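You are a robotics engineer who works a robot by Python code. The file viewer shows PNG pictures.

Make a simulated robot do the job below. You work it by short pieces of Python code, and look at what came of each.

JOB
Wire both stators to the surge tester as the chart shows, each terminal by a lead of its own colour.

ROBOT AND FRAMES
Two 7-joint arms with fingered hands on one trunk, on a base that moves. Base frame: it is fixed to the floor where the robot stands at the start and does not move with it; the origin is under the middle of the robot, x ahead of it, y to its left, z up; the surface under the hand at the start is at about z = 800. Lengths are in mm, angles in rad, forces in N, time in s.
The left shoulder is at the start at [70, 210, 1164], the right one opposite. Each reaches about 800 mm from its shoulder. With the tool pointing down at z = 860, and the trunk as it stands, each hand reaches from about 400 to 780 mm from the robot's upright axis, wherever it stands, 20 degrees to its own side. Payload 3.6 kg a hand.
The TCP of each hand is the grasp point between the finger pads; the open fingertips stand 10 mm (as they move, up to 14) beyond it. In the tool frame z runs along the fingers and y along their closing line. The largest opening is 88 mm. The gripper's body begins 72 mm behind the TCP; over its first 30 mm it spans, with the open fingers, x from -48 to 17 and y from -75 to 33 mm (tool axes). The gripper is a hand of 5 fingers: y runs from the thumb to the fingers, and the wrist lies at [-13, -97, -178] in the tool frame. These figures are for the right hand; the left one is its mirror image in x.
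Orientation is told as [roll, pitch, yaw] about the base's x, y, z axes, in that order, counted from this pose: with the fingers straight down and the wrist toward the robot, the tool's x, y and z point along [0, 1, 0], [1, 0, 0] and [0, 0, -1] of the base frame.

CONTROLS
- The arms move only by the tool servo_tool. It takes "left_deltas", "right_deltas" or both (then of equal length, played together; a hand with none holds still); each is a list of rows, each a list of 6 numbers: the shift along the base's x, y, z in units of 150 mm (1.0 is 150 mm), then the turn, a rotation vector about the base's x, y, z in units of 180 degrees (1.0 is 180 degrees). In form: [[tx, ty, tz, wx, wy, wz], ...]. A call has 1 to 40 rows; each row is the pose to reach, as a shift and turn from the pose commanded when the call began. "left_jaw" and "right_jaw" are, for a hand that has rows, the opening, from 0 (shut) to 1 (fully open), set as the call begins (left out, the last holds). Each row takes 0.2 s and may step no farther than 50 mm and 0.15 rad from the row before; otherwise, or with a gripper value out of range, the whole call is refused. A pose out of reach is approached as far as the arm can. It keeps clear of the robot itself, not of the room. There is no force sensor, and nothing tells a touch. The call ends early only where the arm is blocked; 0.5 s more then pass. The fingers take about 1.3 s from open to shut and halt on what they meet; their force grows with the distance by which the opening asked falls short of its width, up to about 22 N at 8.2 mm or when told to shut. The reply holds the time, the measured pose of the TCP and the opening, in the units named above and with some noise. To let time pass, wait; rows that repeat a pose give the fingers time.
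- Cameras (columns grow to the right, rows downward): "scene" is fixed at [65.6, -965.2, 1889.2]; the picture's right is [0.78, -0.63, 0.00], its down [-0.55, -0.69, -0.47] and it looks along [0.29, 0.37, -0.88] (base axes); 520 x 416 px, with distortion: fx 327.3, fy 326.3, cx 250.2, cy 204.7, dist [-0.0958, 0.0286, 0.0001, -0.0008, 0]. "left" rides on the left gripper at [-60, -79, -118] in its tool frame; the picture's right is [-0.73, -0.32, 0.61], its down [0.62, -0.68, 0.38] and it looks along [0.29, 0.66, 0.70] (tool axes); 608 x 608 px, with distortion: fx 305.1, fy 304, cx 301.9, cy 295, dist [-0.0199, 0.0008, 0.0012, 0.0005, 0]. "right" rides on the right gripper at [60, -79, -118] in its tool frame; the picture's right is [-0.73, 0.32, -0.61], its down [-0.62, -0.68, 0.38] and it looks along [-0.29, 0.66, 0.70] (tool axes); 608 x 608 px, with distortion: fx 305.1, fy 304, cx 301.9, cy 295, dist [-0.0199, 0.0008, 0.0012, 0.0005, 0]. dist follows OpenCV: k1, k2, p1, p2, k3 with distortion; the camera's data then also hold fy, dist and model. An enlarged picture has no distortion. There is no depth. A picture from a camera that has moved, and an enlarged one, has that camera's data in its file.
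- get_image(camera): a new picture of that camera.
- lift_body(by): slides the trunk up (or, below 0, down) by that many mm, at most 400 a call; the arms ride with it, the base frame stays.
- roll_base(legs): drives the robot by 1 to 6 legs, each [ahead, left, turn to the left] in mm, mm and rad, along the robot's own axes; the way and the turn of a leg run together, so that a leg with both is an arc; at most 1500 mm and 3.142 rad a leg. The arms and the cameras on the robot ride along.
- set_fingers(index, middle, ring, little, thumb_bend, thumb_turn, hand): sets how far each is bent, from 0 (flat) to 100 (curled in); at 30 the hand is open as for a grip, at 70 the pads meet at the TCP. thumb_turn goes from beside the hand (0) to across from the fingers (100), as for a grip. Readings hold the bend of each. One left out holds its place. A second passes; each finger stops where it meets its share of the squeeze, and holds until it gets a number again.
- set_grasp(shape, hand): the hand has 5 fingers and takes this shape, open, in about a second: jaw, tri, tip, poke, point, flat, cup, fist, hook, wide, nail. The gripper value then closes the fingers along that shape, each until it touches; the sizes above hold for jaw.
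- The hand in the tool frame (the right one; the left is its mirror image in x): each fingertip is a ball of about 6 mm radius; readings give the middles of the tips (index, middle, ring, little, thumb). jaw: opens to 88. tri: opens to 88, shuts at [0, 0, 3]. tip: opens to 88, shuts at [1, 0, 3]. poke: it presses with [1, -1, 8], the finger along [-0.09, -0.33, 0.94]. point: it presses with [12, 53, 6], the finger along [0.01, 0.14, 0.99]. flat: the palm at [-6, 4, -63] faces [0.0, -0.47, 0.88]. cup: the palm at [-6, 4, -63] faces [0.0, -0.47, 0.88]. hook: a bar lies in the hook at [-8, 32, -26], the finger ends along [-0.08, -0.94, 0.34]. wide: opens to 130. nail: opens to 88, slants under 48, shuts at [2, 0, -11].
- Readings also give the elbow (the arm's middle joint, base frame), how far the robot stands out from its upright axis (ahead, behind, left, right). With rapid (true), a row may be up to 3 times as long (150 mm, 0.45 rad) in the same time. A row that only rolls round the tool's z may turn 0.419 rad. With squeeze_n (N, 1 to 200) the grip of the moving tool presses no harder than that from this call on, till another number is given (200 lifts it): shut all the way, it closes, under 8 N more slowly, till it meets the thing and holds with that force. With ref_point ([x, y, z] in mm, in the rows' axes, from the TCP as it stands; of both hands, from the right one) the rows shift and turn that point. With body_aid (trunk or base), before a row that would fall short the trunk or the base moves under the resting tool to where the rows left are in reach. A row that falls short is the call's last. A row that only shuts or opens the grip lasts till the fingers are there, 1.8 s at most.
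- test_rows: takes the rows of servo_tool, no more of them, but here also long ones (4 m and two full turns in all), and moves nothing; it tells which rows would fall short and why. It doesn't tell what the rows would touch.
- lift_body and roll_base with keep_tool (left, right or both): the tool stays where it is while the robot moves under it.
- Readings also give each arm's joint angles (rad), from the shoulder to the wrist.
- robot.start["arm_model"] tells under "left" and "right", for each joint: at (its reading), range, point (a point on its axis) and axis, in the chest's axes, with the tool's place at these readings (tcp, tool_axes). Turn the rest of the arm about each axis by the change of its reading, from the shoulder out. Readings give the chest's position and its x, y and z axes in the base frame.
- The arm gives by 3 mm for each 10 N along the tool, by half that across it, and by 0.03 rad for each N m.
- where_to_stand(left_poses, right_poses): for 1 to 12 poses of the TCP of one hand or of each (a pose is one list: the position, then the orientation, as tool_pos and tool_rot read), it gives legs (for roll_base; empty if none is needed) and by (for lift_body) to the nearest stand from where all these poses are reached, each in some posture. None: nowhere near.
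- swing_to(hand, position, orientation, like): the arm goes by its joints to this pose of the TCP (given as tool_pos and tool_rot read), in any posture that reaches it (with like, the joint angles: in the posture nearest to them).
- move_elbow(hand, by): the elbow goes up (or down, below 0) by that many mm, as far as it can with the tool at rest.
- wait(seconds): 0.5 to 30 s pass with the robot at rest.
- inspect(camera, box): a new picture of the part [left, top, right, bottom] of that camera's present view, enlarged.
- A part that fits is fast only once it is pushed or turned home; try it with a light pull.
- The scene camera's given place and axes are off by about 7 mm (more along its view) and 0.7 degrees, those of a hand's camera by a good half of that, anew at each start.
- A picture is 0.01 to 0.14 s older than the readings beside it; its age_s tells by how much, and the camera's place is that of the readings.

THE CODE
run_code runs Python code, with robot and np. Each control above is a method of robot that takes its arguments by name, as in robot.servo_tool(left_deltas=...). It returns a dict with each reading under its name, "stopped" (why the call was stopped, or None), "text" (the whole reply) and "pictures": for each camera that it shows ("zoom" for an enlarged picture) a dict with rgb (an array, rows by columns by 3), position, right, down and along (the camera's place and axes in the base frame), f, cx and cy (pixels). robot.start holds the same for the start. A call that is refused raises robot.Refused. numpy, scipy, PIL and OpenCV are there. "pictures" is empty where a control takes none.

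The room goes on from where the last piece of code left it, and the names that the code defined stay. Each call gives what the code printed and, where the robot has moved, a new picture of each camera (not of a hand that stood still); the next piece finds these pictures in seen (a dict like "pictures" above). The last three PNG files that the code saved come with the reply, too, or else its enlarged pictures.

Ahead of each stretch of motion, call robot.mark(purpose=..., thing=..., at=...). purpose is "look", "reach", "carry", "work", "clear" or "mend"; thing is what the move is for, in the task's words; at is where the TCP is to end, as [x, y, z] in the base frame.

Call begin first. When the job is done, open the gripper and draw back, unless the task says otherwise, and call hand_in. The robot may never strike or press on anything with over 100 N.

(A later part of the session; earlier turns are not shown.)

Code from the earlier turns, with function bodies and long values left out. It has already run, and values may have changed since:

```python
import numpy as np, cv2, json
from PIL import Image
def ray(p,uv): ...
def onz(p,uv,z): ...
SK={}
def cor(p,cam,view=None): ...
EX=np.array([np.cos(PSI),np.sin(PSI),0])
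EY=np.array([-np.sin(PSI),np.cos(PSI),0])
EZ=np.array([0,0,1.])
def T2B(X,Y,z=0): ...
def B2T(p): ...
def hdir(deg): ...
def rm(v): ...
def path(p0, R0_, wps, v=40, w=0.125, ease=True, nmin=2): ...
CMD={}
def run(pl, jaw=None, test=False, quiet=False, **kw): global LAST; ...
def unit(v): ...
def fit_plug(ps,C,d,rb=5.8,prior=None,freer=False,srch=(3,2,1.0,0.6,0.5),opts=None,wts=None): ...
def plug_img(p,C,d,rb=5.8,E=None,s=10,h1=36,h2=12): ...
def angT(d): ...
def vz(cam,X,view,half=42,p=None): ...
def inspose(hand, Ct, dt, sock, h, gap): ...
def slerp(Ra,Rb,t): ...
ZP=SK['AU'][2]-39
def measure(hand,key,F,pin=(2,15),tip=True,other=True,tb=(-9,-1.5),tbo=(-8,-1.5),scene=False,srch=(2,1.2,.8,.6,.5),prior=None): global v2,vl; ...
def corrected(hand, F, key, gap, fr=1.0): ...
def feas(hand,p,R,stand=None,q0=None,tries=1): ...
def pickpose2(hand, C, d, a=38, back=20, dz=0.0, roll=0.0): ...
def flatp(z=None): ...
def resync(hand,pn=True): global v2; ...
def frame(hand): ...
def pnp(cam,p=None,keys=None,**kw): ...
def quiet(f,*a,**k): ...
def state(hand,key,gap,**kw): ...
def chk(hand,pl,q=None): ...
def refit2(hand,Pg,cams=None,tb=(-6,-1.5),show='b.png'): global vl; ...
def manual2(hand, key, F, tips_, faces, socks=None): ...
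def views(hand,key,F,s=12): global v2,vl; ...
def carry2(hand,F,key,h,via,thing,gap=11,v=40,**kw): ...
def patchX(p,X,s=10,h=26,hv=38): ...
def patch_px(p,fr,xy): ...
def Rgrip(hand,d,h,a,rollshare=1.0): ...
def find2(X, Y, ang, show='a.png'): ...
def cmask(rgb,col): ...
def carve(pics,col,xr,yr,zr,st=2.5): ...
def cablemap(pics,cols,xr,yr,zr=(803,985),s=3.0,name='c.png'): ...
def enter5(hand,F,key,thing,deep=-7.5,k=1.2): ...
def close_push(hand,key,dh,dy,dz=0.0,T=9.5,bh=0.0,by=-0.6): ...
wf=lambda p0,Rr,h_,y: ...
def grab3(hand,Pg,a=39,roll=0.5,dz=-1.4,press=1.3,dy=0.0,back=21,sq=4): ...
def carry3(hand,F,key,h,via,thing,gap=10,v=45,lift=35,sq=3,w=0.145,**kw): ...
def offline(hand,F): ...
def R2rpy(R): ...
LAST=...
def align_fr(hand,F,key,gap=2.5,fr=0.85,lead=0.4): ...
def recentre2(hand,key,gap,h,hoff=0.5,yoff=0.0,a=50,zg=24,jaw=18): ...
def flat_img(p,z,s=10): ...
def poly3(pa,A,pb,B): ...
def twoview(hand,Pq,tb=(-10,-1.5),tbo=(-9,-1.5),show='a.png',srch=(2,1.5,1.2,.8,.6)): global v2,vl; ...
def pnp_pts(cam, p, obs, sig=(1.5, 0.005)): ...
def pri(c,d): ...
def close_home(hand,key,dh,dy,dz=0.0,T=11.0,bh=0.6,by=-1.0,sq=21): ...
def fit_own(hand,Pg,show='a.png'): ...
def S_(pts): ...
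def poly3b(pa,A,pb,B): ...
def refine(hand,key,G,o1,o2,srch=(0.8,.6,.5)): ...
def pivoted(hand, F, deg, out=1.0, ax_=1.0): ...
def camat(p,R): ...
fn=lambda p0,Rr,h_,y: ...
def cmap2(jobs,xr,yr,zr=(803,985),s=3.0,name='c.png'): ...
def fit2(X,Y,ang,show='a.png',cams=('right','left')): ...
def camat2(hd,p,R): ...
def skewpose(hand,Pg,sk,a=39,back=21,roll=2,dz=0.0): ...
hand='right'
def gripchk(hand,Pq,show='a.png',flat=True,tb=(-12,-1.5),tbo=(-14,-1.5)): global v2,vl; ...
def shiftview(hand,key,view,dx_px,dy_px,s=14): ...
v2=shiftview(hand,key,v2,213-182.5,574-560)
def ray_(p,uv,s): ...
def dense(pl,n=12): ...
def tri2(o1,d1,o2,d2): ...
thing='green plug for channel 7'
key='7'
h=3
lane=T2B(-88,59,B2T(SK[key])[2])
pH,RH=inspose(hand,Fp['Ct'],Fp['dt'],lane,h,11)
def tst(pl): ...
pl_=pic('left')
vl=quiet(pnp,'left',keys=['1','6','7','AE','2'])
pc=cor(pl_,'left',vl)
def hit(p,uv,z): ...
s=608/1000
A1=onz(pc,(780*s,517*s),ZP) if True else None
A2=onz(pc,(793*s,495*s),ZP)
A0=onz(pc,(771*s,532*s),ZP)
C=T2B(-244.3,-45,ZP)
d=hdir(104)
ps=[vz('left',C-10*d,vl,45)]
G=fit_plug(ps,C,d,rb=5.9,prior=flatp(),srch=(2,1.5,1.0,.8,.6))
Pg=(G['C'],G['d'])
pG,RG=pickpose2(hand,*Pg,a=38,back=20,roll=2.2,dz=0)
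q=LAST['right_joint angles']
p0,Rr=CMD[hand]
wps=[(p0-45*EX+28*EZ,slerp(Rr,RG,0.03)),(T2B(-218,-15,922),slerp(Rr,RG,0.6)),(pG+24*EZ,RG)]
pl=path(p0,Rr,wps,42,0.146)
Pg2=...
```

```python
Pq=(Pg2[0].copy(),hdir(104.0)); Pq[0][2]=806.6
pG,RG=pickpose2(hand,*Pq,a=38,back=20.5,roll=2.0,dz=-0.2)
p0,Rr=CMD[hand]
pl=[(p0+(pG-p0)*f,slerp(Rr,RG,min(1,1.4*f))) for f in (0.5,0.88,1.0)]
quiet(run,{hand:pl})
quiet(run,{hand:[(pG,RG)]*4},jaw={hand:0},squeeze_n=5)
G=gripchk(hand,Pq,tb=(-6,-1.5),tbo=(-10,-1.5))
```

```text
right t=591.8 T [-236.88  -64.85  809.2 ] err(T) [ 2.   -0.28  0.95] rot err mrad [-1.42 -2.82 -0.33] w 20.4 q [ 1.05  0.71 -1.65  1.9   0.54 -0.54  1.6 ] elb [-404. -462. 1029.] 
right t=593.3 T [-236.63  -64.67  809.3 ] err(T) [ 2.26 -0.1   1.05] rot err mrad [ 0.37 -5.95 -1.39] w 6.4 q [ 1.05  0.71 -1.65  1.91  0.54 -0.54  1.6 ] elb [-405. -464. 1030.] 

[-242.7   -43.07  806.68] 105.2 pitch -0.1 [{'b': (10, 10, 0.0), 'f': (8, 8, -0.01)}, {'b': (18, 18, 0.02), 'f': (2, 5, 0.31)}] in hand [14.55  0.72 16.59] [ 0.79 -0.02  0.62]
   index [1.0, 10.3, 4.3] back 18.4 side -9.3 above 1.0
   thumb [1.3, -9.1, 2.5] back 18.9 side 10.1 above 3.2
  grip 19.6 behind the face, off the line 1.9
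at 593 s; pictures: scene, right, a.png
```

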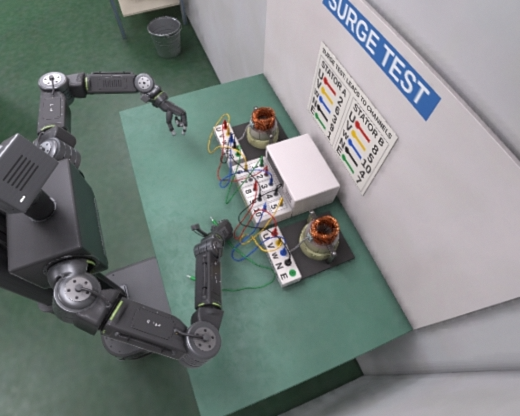

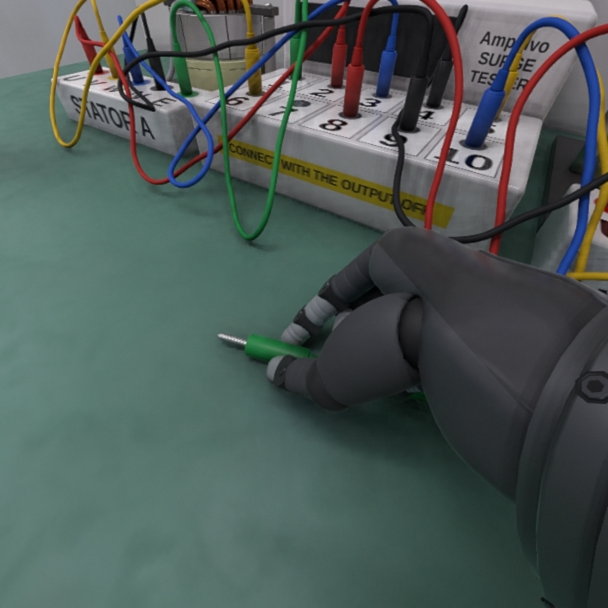

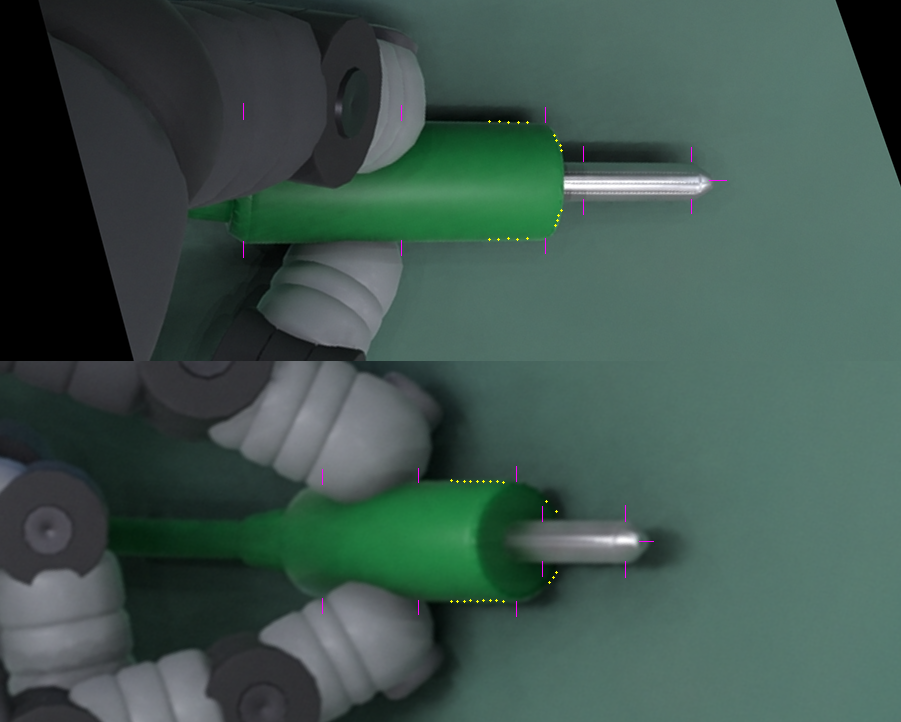

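```python
p0,Rr=CMD[hand]
robot.mark(purpose='carry',thing=thing,at=pH.round().tolist())
quiet(run,{hand:[(p0+g*EZ,Rr) for g in (4,10,18,27)]})
Pq=(G['C']+25*EZ,G['d']); F=gripchk(hand,Pq,flat=False,tb=(-6,-1.5),tbo=(-10,-1.5))
```

```text
right t=594.6 T [-238.21  -65.28  833.7 ] err(T) [ 0.67 -0.71 -1.55] rot err mrad [-1.22  0.17  1.67] w 5.8 q [ 1.1   0.73 -1.64  1.97  0.59 -0.59  1.6 ] elb [-402. -472. 1044.] 

[-244.81  -43.27  830.58] 105.4 pitch -0.5 [{'b': (10, 10, -0.03), 'f': (8, 8, 0.04)}, {'b': (18, 18, -0.0), 'f': (6, 8, -0.16)}] in hand [14.15  0.61 17.07] [ 0.78 -0.02  0.62]
   index [1.0, 10.3, 4.3] back 18.5 side -9.3 above 1.5
   thumb [0.7, -9.3, 2.7] back 19.2 side 10.3 above 3.3
  grip 19.6 behind the face, off the line 2.4
at 595 s; pictures: scene, right, a.png
```

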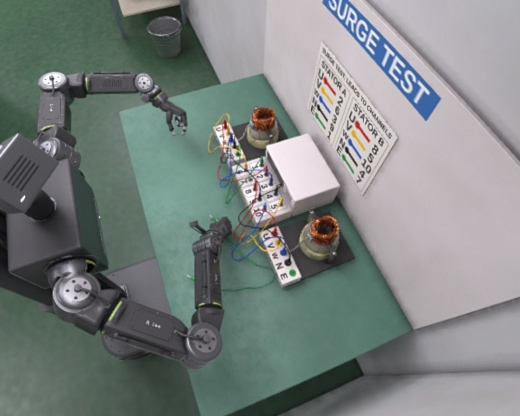

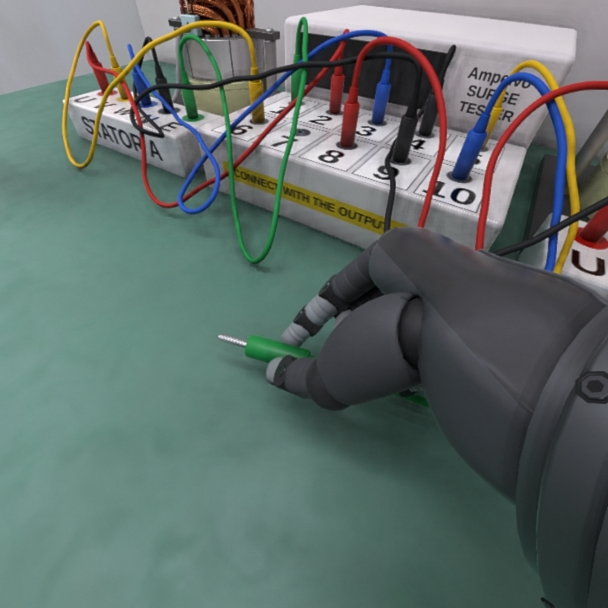

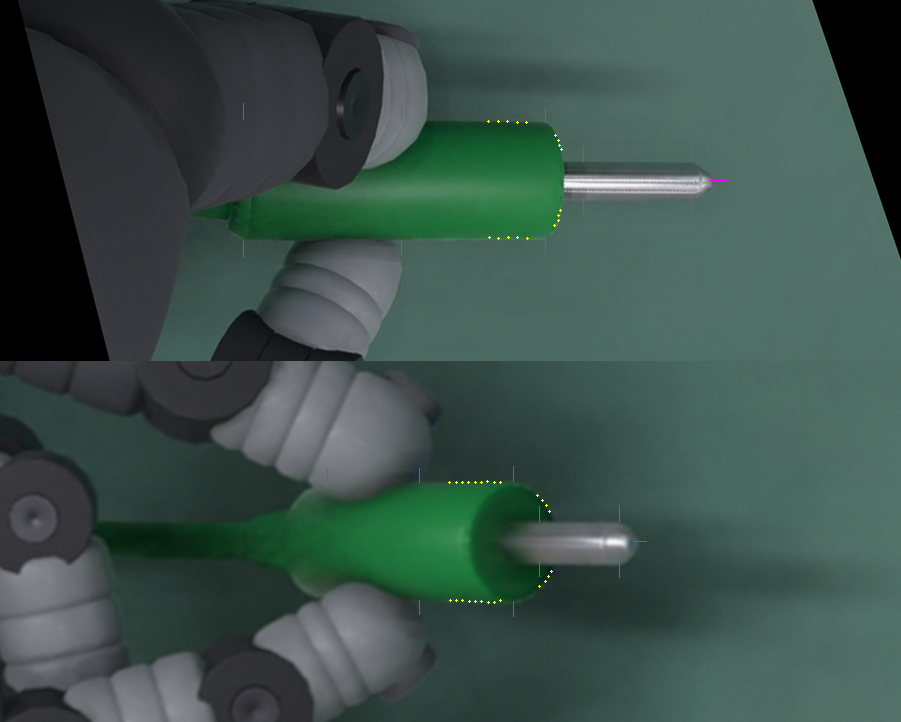

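```python
resync(hand,pn=False)
Fp=pivoted(hand,F,-3,0.6,0.6)
pH,RH=inspose(hand,Fp['Ct'],Fp['dt'],lane,h,11)
p0,Rr=CMD[hand]
wps=[(T2B(-232,-48,875),slerp(Rr,RH,0.3)),(T2B(-185,18,936),slerp(Rr,RH,0.88)),(pH+24*EZ-22*EX,RH),(pH,RH)]
pl=path(p0,Rr,wps,36,0.13)
if run({hand:pl},test=True):
    quiet(run,{hand:pl}); print(LAST['right_fingertips'])
    F=quiet(measure,hand,key,Fp,srch=(3.5,2.5,1.8,1.2,.8,.6,.5),tb=(-7,-1.5),tbo=(-6,-1.5))
```

```text
19 rows: every row is in reach
right t=599.1 T [-91.06  55.41 910.7 ] err(T) [ 2.18 -2.7  -1.39] rot err mrad [-0.7   5.15  0.82] w 4.9 q [ 1.61  0.11 -2.06  1.48  0.23 -0.47  0.52] elb [-314. -294. 1160.] 
[[0.5, 10.3, 2.8], [-7.0, -2.6, -46.7], [-20.9, -5.0, -51.5], [-31.2, -5.6, -57.0], [0.7, -9.3, 2.7]]
in hand [18.23  1.96 11.64] a 16.2 skew 3.4 [{'b': (12, 12, 0.12), 'p': (28, 28, 0.05), 'f': (8, 8, -0.02), 't': (3, 3, 0.22)}, {'b': (6, 8, 0.06), 'p': (25, 28, -0.02), 'f': (8, 8, -0.03), 't': (0, 3, 0.37)}]
TIP-SOCKET X -37.55 Y 15.88 z 11.12 | lean X -19.2 Y 2.1 deg | face gap 28.07
at 599 s; pictures: scene, right, a.png
```

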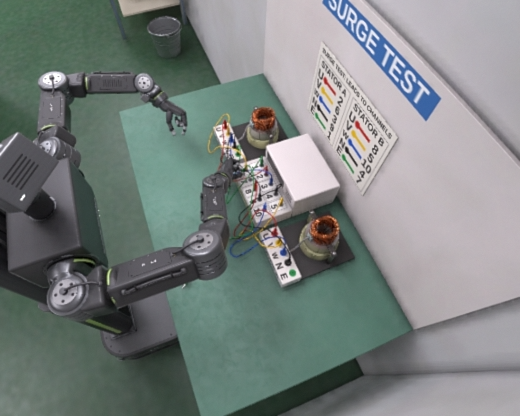

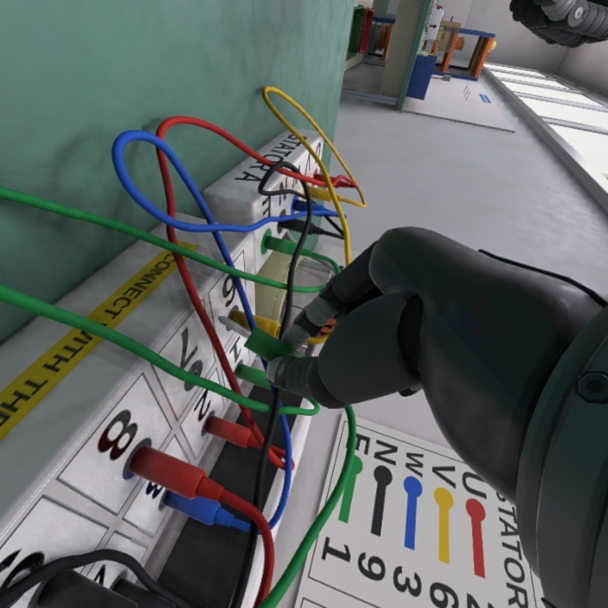

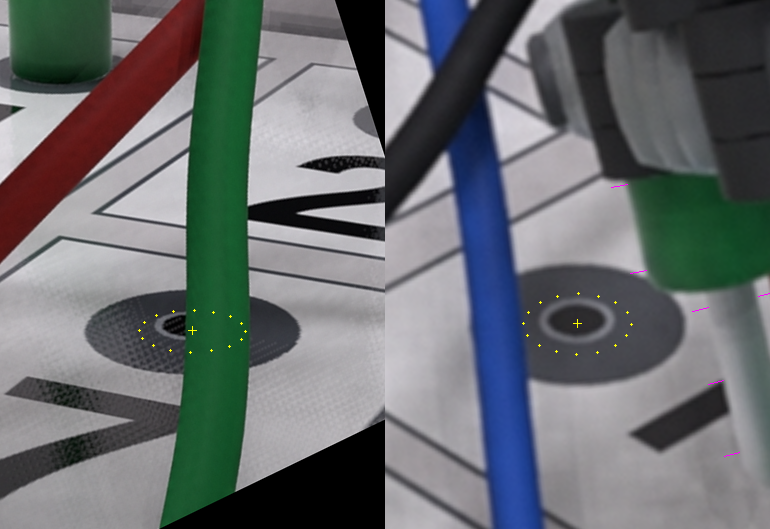

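```python
offline(hand,F)
tgt=corrected(hand,F,key,4.5,0.65); p0,R0c=CMD[hand]; tipt=F['Ct']+18*F['dt']; pl=[]
for t,tz in ((0.25,0.0),(0.58,0.15),(0.86,0.6),(1.0,1.0)):
    R=slerp(R0c,tgt[1],min(1,1.25*t)); a_=p0+R0c@tipt; b_=tgt[0]+tgt[1]@tipt; tp_=a_+(b_-a_)*np.array([t,t,tz]); pl.append((tp_-R@tipt,R))
if run({hand:pl},test=True):
    quiet(run,{hand:pl}); print(LAST['right_fingertips'])
    F0=F; F=quiet(measure,hand,key,F0,srch=(3.5,2.5,1.8,1.2,.8,.6,.5),tb=(-7,-1.5),tbo=(-6,-1.5))
```

```text
grip 19.7 behind the face, off the line 3.3
4 rows: every row is in reach
right t=600.4 T [-62.15  42.99 904.2 ] err(T) [ 2.07 -0.2  -1.99] rot err mrad [-5.68  4.29 -0.43] w 4.6 q [ 1.49  0.14 -2.01  1.42 -0.1  -0.54  0.54] elb [-317. -304. 1124.] 
[[0.5, 10.3, 2.8], [-7.0, -2.6, -46.7], [-20.9, -5.0, -51.5], [-30.1, -6.6, -56.8], [0.7, -9.3, 2.7]]
in hand [18.4   4.23 12.44] a 52.2 skew 20.6 [{'b': (7, 10, 0.02), 'p': (13, 19, -0.06), 'f': (5, 7, 0.04), 't': (0, 2, 0.49)}, {'b': (1, 5, -0.04), 'p': (7, 21, -0.06), 'f': (6, 7, -0.03), 't': (0, 3, -0.46)}]
TIP-SOCKET X 10.78 Y 8.27 z 7.33 | lean X 25.1 Y 19.4 deg | face gap 22.32
at 600 s; pictures: scene, right, a.png
```

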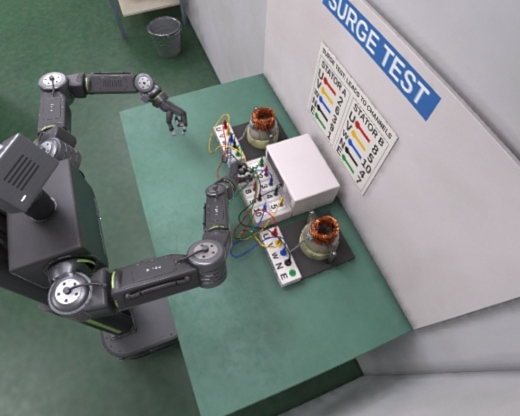

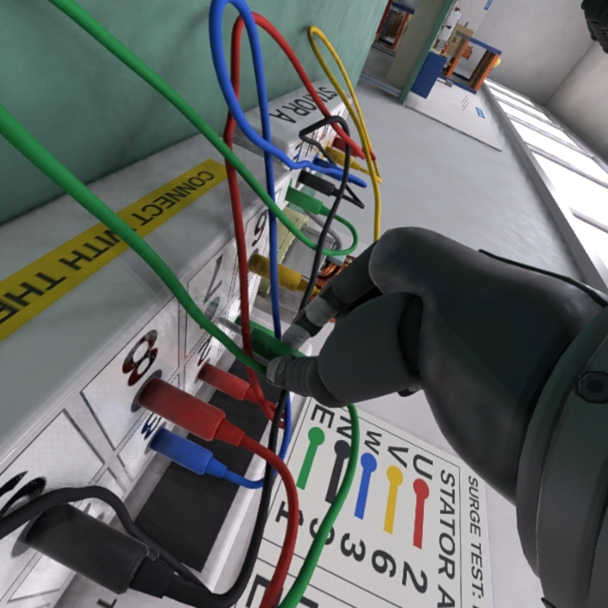

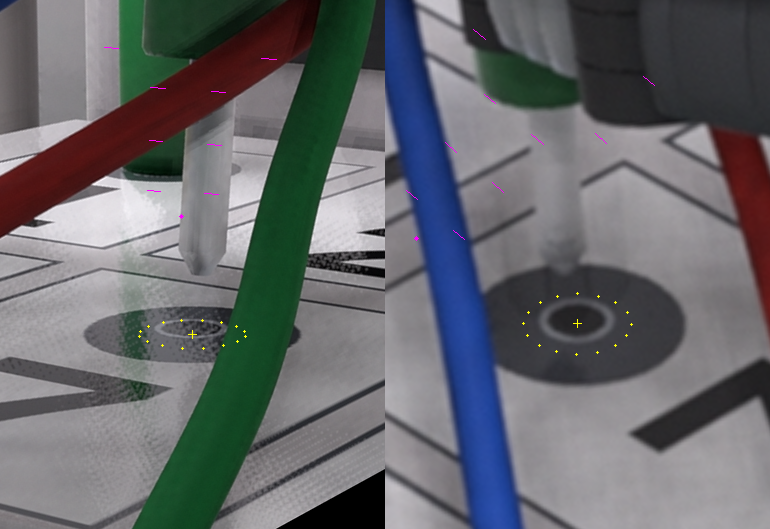

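```python
G=views(hand,key,F0); Image.open('a.png').resize((1540,1058)).save('b.png')
F=manual2(hand,key,G,[(198,276),(566,276)],[(213,56),(549,68)],socks=[(191,329),(577,321)])
```

```text
right875 ['8'] mean off [ 5.09 -0.67  0.  ]
  pnp shift T [-0.5   0.35 -1.21] rot [-0.29  1.56  0.55] res 0.01
right876 ['2', '8'] mean off [ 0.02 -0.01  0.  ]
  pnp shift T [-0.1  -0.03 -0.06] rot [ 0.28 -0.34 -0.05] res 0.01
left877 ['7', '2'] mean off [ 0.79 -0.93  0.  ]
  pnp shift T [ 0.37 -0.24 -0.21] rot [-0.05  2.06  0.24] res 0.03
res [0.13 0.13] [0.39 0.39] len 18.8 in hand [18.18  1.89 12.77] a 16.4 skew 3.7
TIP-SOCKET X 1.23 Y 0.14 z 4.63 | lean X -6.9 Y 0.9 deg
at 600 s; pictures: b.png, a.png
```

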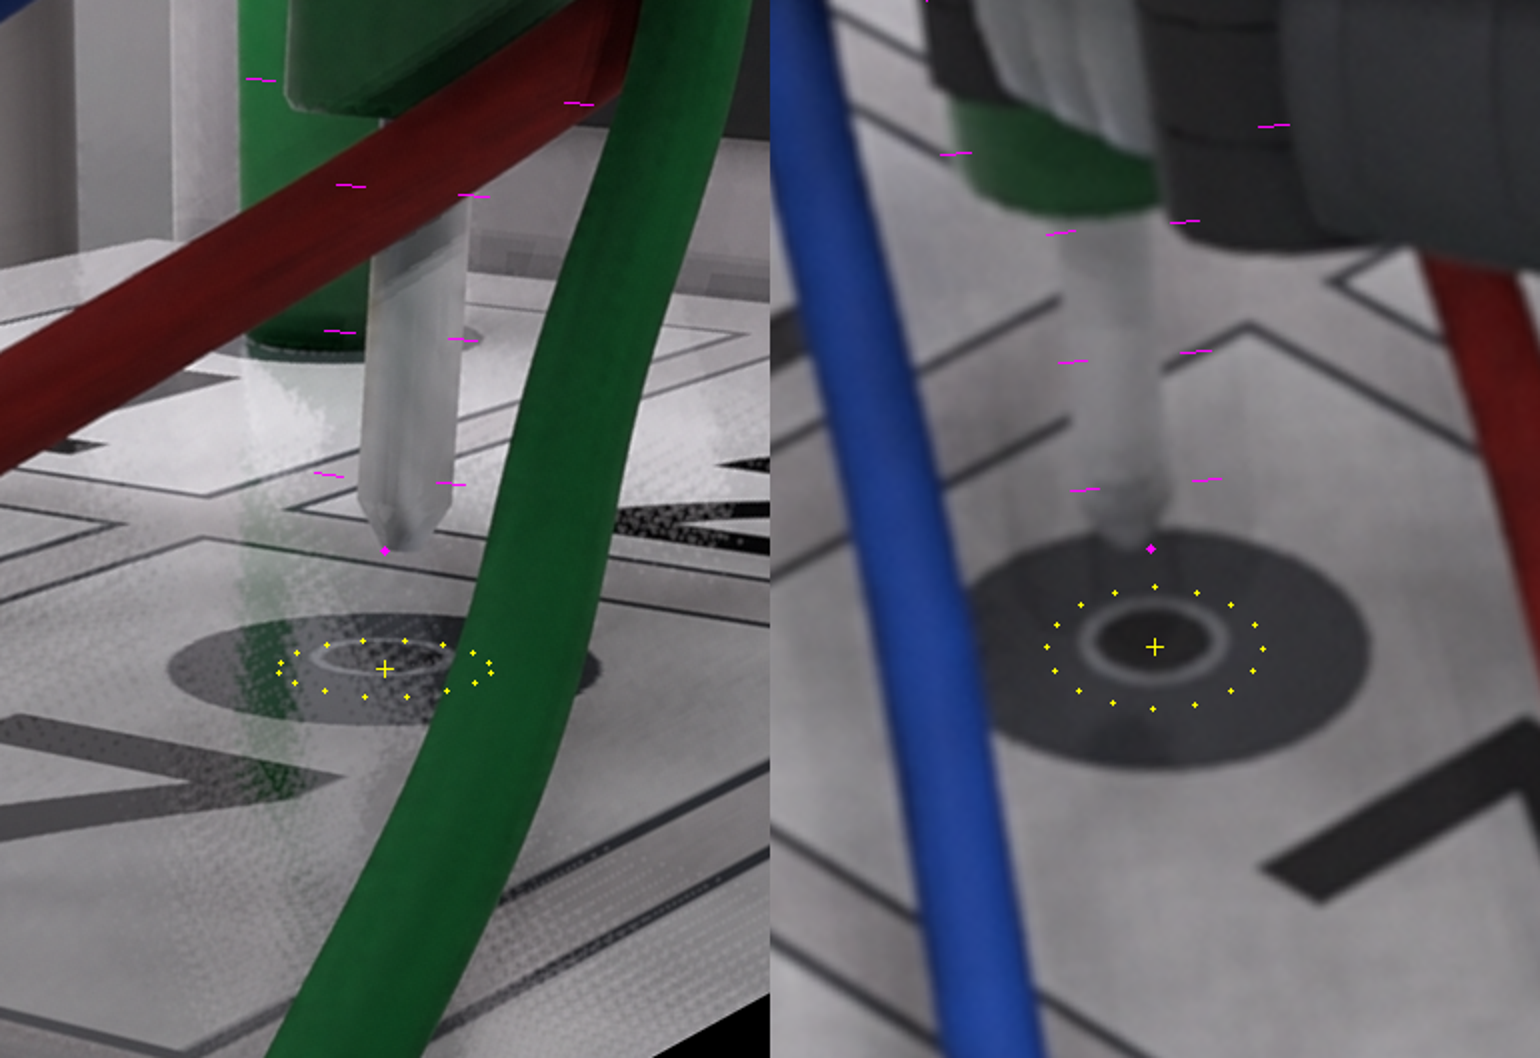

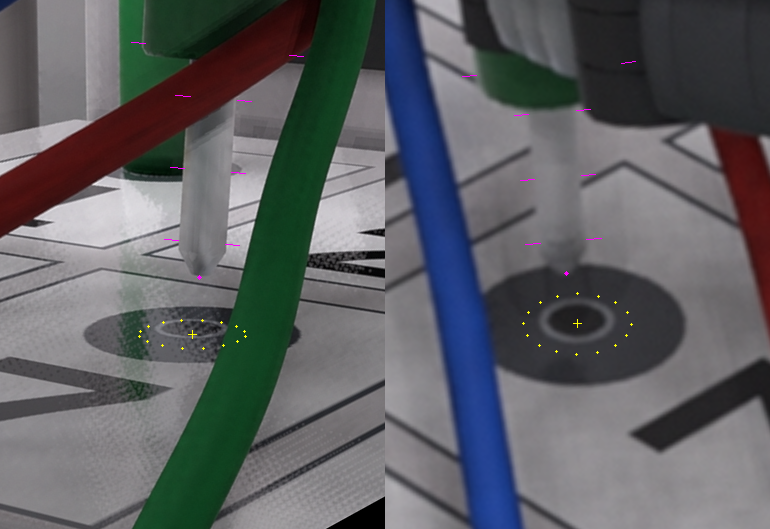

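```python
quiet(align_fr,hand,F,key,gap=2.6,fr=0.6,lead=0.3)
G=quiet(views,hand,key,F); Image.open('a.png').resize((1540,1058)).save('b.png')
```

```text
right t=601.3 T [-66.12  44.23 905.  ] err(T) [2.47 0.84 1.09] rot err mrad [-1.62  3.91  0.51] w 4.6 q [ 1.45  0.15 -1.99  1.44 -0.21 -0.6   0.54] elb [-318. -306. 1111.]
at 601 s; pictures: scene, right, a.png, b.png
```

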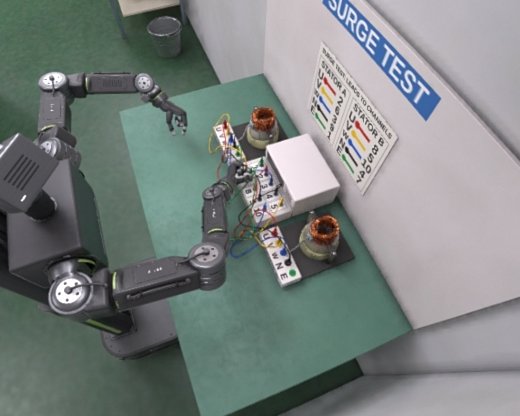

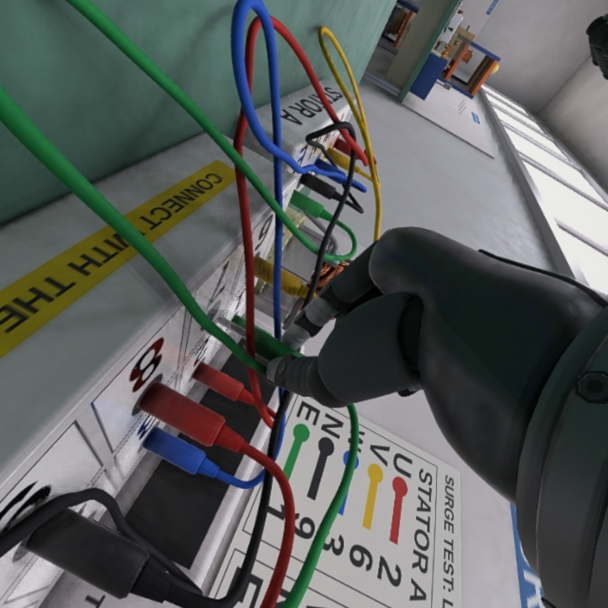

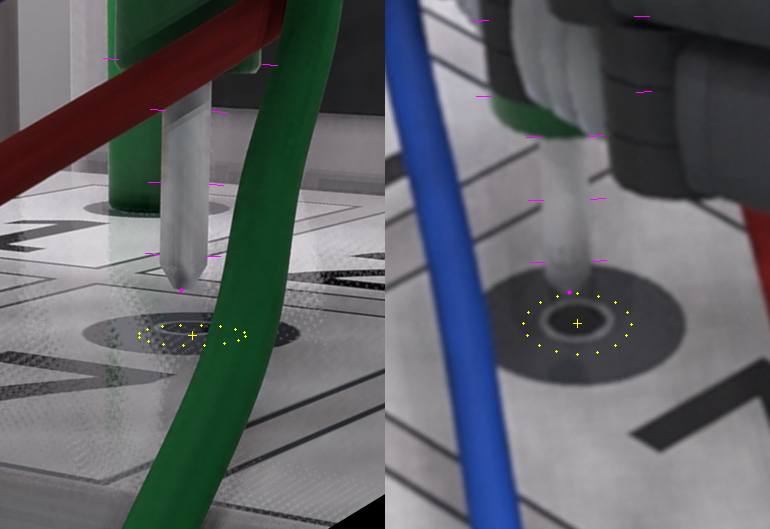

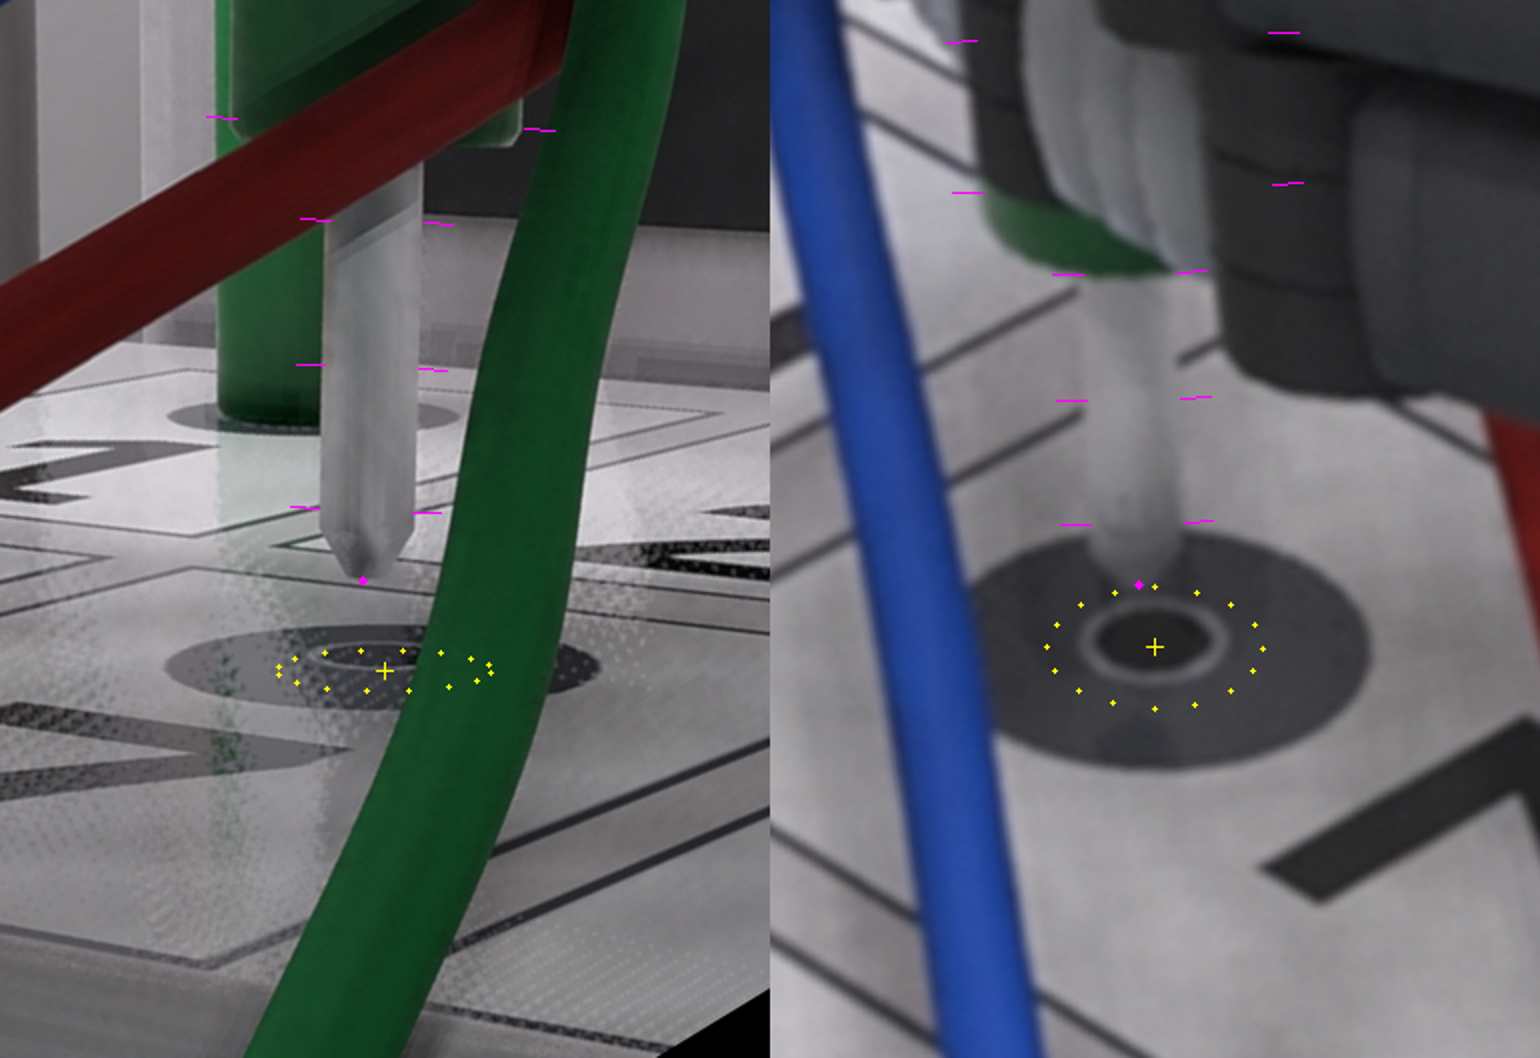

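```python
F=manual2(hand,key,G,[(182,290),(568,295)],[(188,71),(562,99)],socks=[(190,328),(577,321)])
robot.mark(purpose='work',thing='green plug in channel 7',at=corrected(hand,F,key,-18)[0].round().tolist())
l=-0.2*F['e']*[1,1,0]
quiet(run,{hand:[(p+l,R) for p,R in [corrected(hand,F,key,g,fr) for g,fr in ((1.0,0.2),(-3.5,0.3),(-8.2,0.4))]]})
G=quiet(views,hand,key,F); Image.open('a.png').resize((1540,1058)).save('b.png'); print(LAST['right_fingertips'])
```

```text
res [0.06 0.06] [0.23 0.23] len 18.5 in hand [18.45  1.87 13.12] a 16.3 skew 3.5
TIP-SOCKET X 0.15 Y 0.92 z 3.32 | lean X -2.8 Y 0.6 deg
right t=602.6 T [-67.69  42.25 891.4 ] err(T) [ 1.86 -0.21 -0.88] rot err mrad [-4.71  6.28  1.4 ] w 4.6 q [ 1.41  0.15 -1.99  1.43 -0.27 -0.61  0.54] elb [-319. -305. 1094.] 

[[0.5, 10.3, 2.8], [-7.0, -2.6, -46.7], [-20.9, -5.0, -51.5], [-30.1, -6.6, -56.8], [-1.5, -9.2, 3.0]]
at 603 s; pictures: scene, right, a.png, b.png
```

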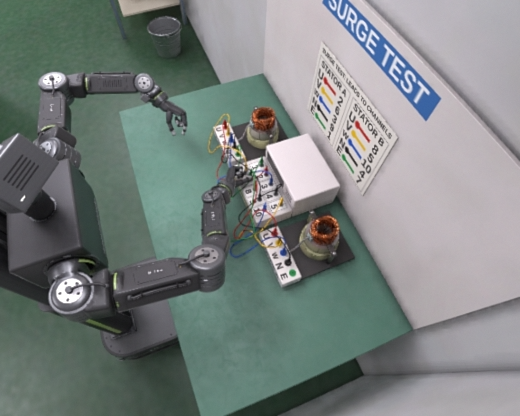

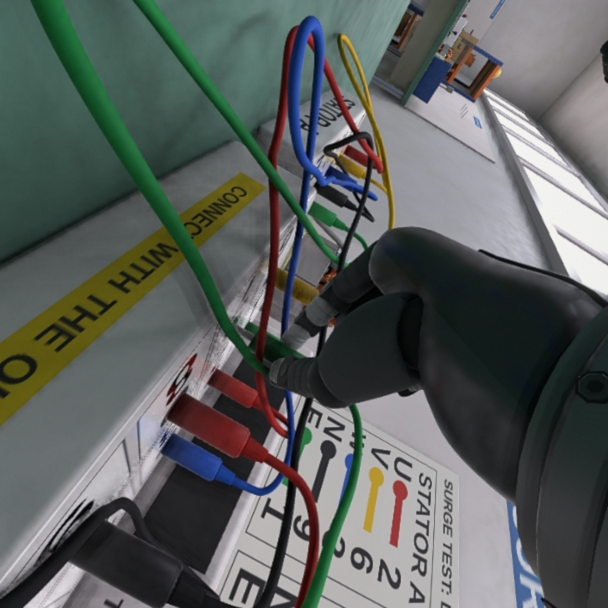

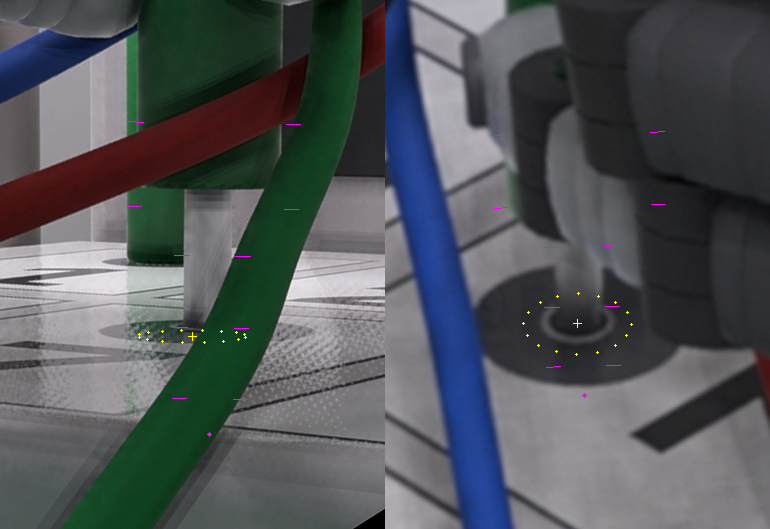

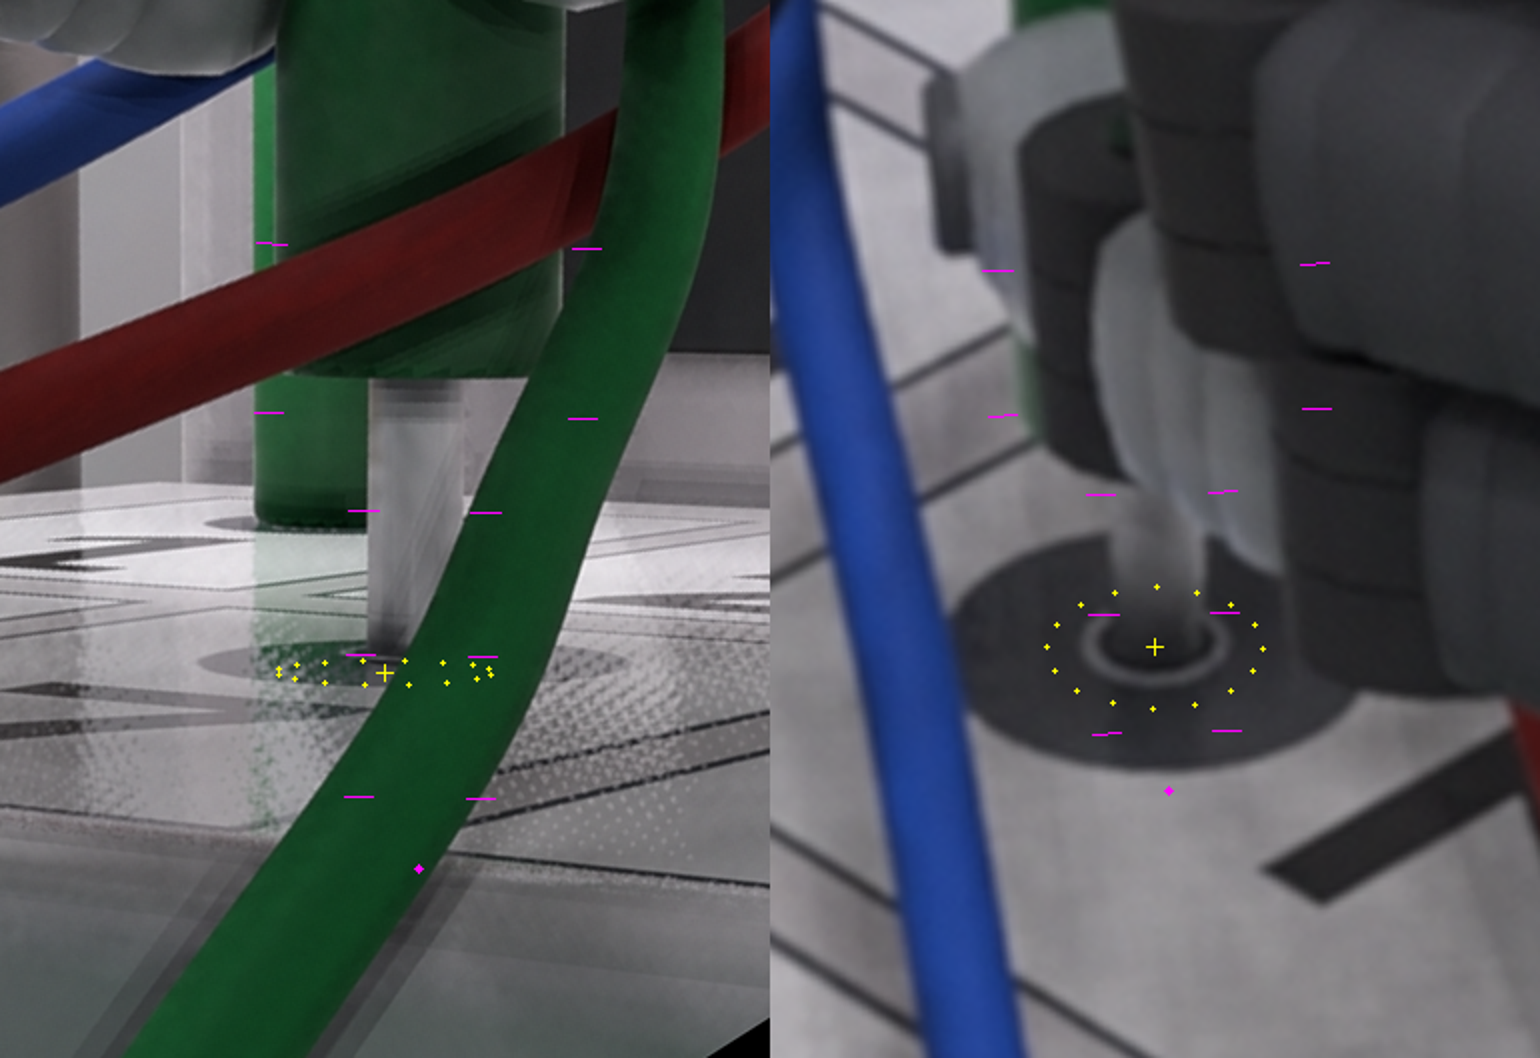

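```python
v2=shiftview(hand,key,v2,15,-3,s=12)
robot.mark(purpose='work',thing='green plug in channel 7',at=(SK[key]+36*EZ).round().tolist())
quiet(recentre2,hand,key,12.2,3,hoff=0.4,yoff=0.0,a=44,zg=23.5,jaw=15)
r_=quiet(state,hand,key,12)
```

```text
right t=605.1 T [-60.46  43.95 898.2 ] err(T) [ 3.95  0.34 -0.98] rot err mrad [-2.13  4.65  4.71] w 13.8 q [ 1.71  0.03 -2.23  1.29  0.48 -0.2   0.54] elb [-313. -275. 1183.] 
pinch rel socket h 0.3 y -0.8 z 35.2 gap [5.95 6.35 6.75 6.75 6.4  6.05] [1.0, 14.0, 2.7] [0.9, -13.1, 2.6]
gap 12.5, top leans h -2.2 y -3.1 deg [{'b': (20, 24, 0.01), 'p': (11, 14, 0.02), 'f': (4, 5, -0.06)}, {'b': (20, 26, -0.06), 'p': (10, 14, 0.08), 'f': (7, 8, 0.02)}]
axis at the pinch h -1.4 y -2.0
at 605 s; pictures: scene, right, a.png
```

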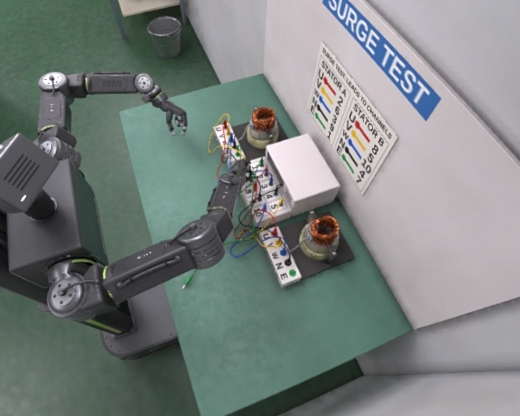

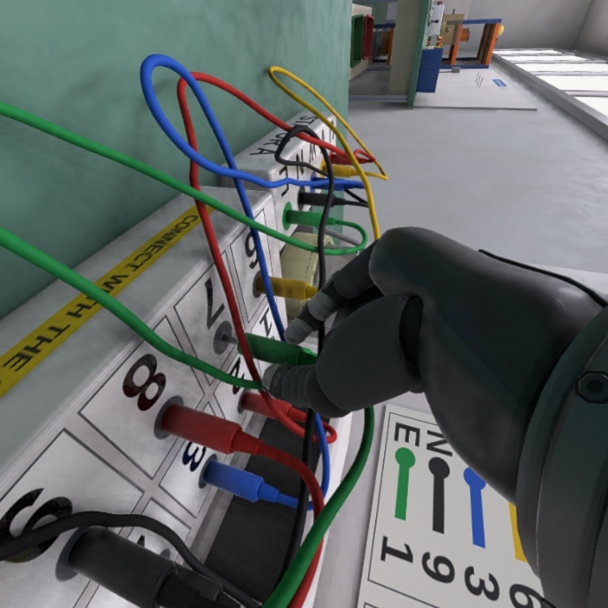

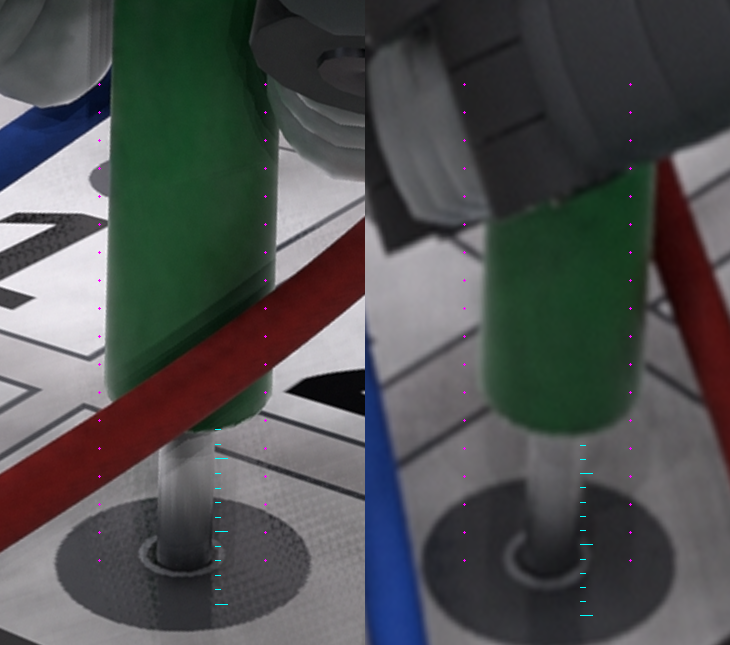

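```python
r_=close_push(hand,key,-1.2,-0.2,0,T=11.5,bh=1.0,by=-0.3)
```

```text
right t=606.9 T [-61.36  42.82 890.7 ] err(T) [ 3.23 -0.28  3.02] rot err mrad [-4.64 -0.9   7.7 ] w 5.9 q [ 1.68  0.04 -2.22  1.28  0.46 -0.21  0.53] elb [-313. -274. 1174.] 
pinch rel socket h 0.3 y -0.1 z 27.0 gap [5.6  6.1  6.15 6.55 6.6  6.8 ] [0.8, 9.8, 3.2] [-1.7, -8.5, 1.9]
gap 6.1, top leans h -3.2 y 0.3 deg [{'b': (16, 20, 0.01), 'f': (2, 8, -0.42)}, {'b': (12, 21, -0.22), 'f': (7, 8, -0.03)}]
axis at the pinch h -1.8 y 0.2
at 607 s; pictures: scene, right, a.png
```

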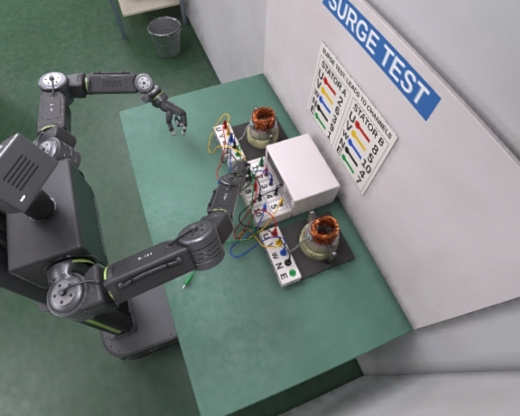

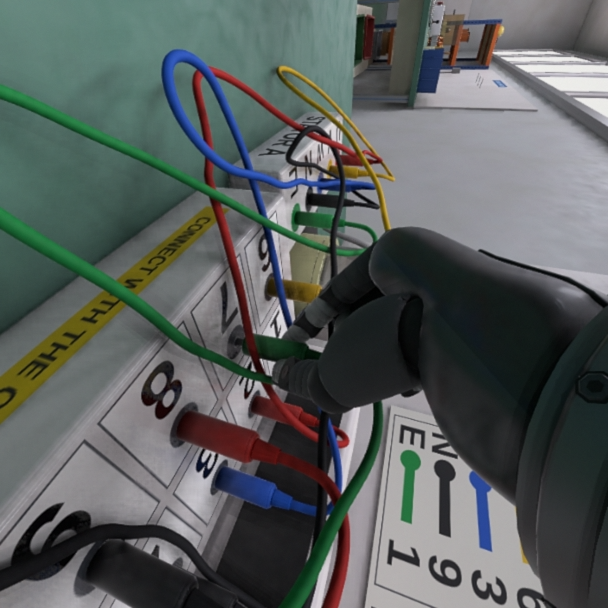

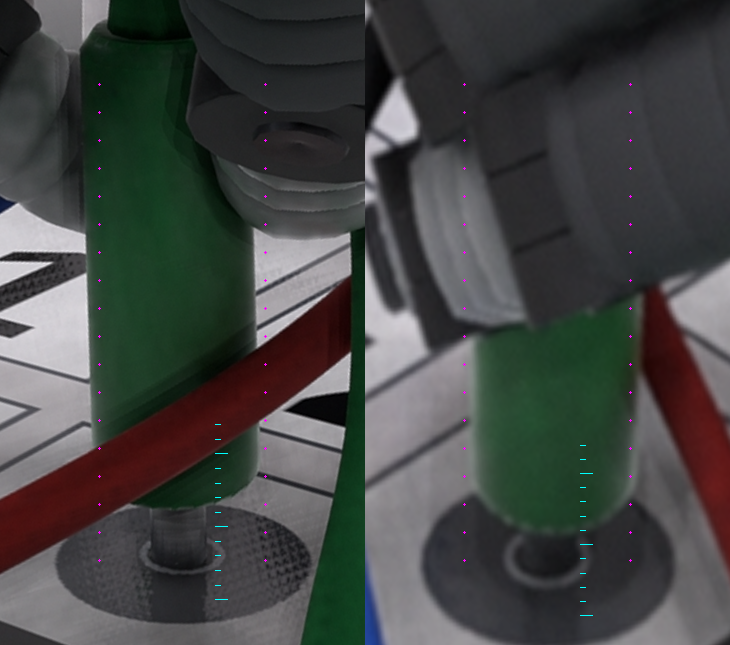

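```python
p0,Rr=CMD[hand]; h_,y=frame(hand)
quiet(run,{hand:[(p0+f*(-11*EZ-0.4*y)-g*h_,Rr) for f,g in ((.34,0.7),(.69,0.8),(1,0.6))]},squeeze_n=21)
r_=quiet(state,hand,key,1)
```

```text
right t=608.0 T [-61.64  43.04 881.2 ] err(T) [3.53 0.37 4.52] rot err mrad [-1.04 -2.89  5.69] w 5.4 q [ 1.64  0.04 -2.2   1.26  0.43 -0.21  0.52] elb [-312. -275. 1164.] 
pinch rel socket h 0.7 y 0.2 z 18.3 gap [2.8  3.25 3.7  4.5  4.55 2.7 ] [0.8, 9.8, 3.2] [-7.0, -7.2, 0.7]
gap 2.9, top leans h -1.9 y 1.3 deg [{'b': (8, 11, 0.05), 'f': (4, 8, -0.02)}, {'b': (5, 12, -0.28), 'f': (2, 6, -0.59)}]
axis at the pinch h -0.8 y 0.5
at 608 s; pictures: scene, right, a.png
```

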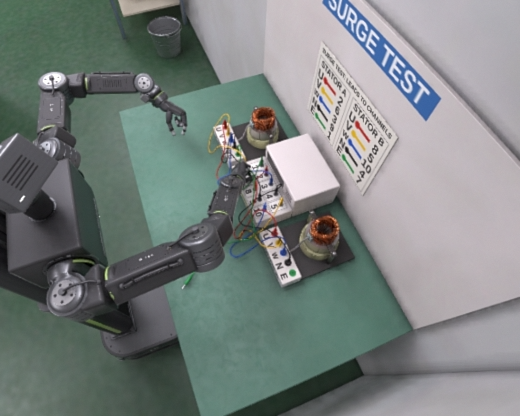

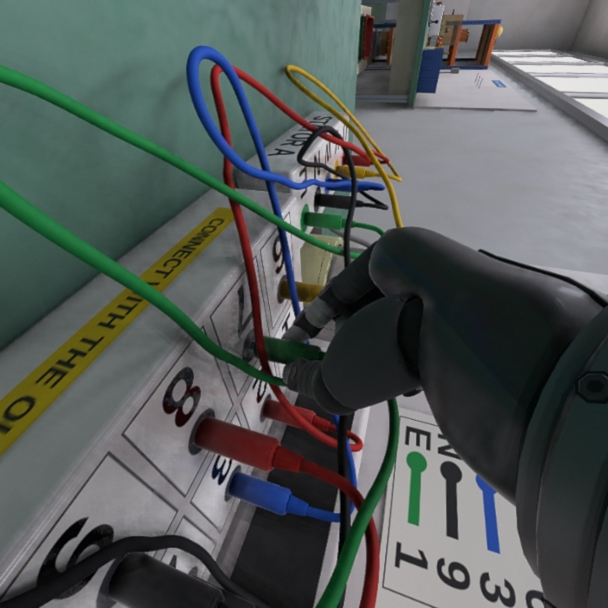

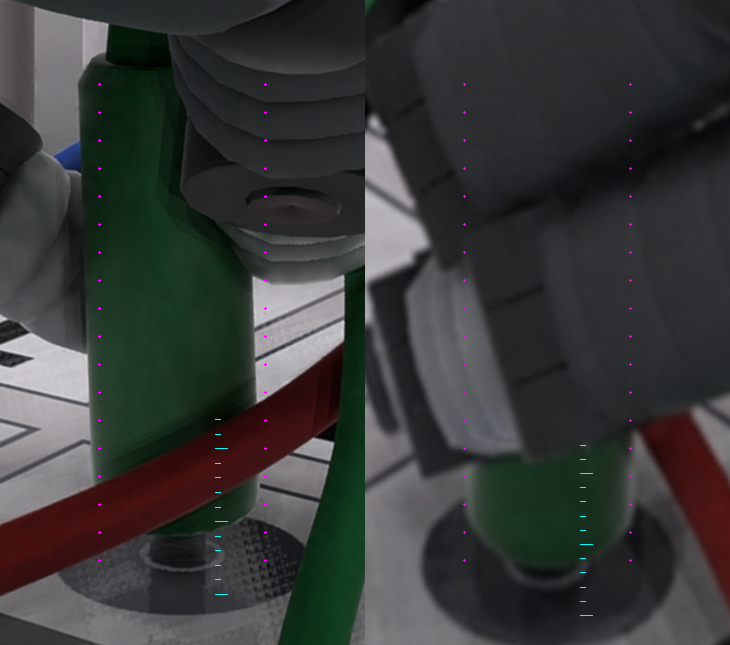

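```python
robot.mark(purpose='mend',thing='green plug in channel 7',at=(SK[key]+27*EZ).round().tolist())
p0,Rr=CMD[hand]; h_,y=frame(hand)
pn=p0+14.0*EZ-0.6*h_+0.4*y
quiet(run,{hand:[(p0+6*EZ,Rr),(p0+10*EZ-0.3*h_+0.2*y,Rr),(pn,Rr)]},jaw={hand:15/88})
r_=quiet(state,hand,key,4)
```

```text
right t=609.3 T [-63.03  42.81 890.6 ] err(T) [ 2.75 -0.24 -0.08] rot err mrad [-2.59  6.83  7.71] w 16.7 q [ 1.68  0.04 -2.21  1.29  0.46 -0.22  0.53] elb [-312. -275. 1174.] 
pinch rel socket h -1.6 y -0.6 z 25.9 gap [2.9  3.45 3.9  6.9  7.05 4.3 ] [-0.4, 12.7, 3.0] [1.8, -16.0, 2.8]
gap 4.1, top leans h -0.5 y 0.2 deg [{'b': (18, 21, 0.02), 'f': (6, 8, -0.01)}, {'b': (10, 24, -0.26), 'f': (7, 8, 0.13)}]
axis at the pinch h -0.3 y 0.1
at 609 s; pictures: scene, right, a.png
```

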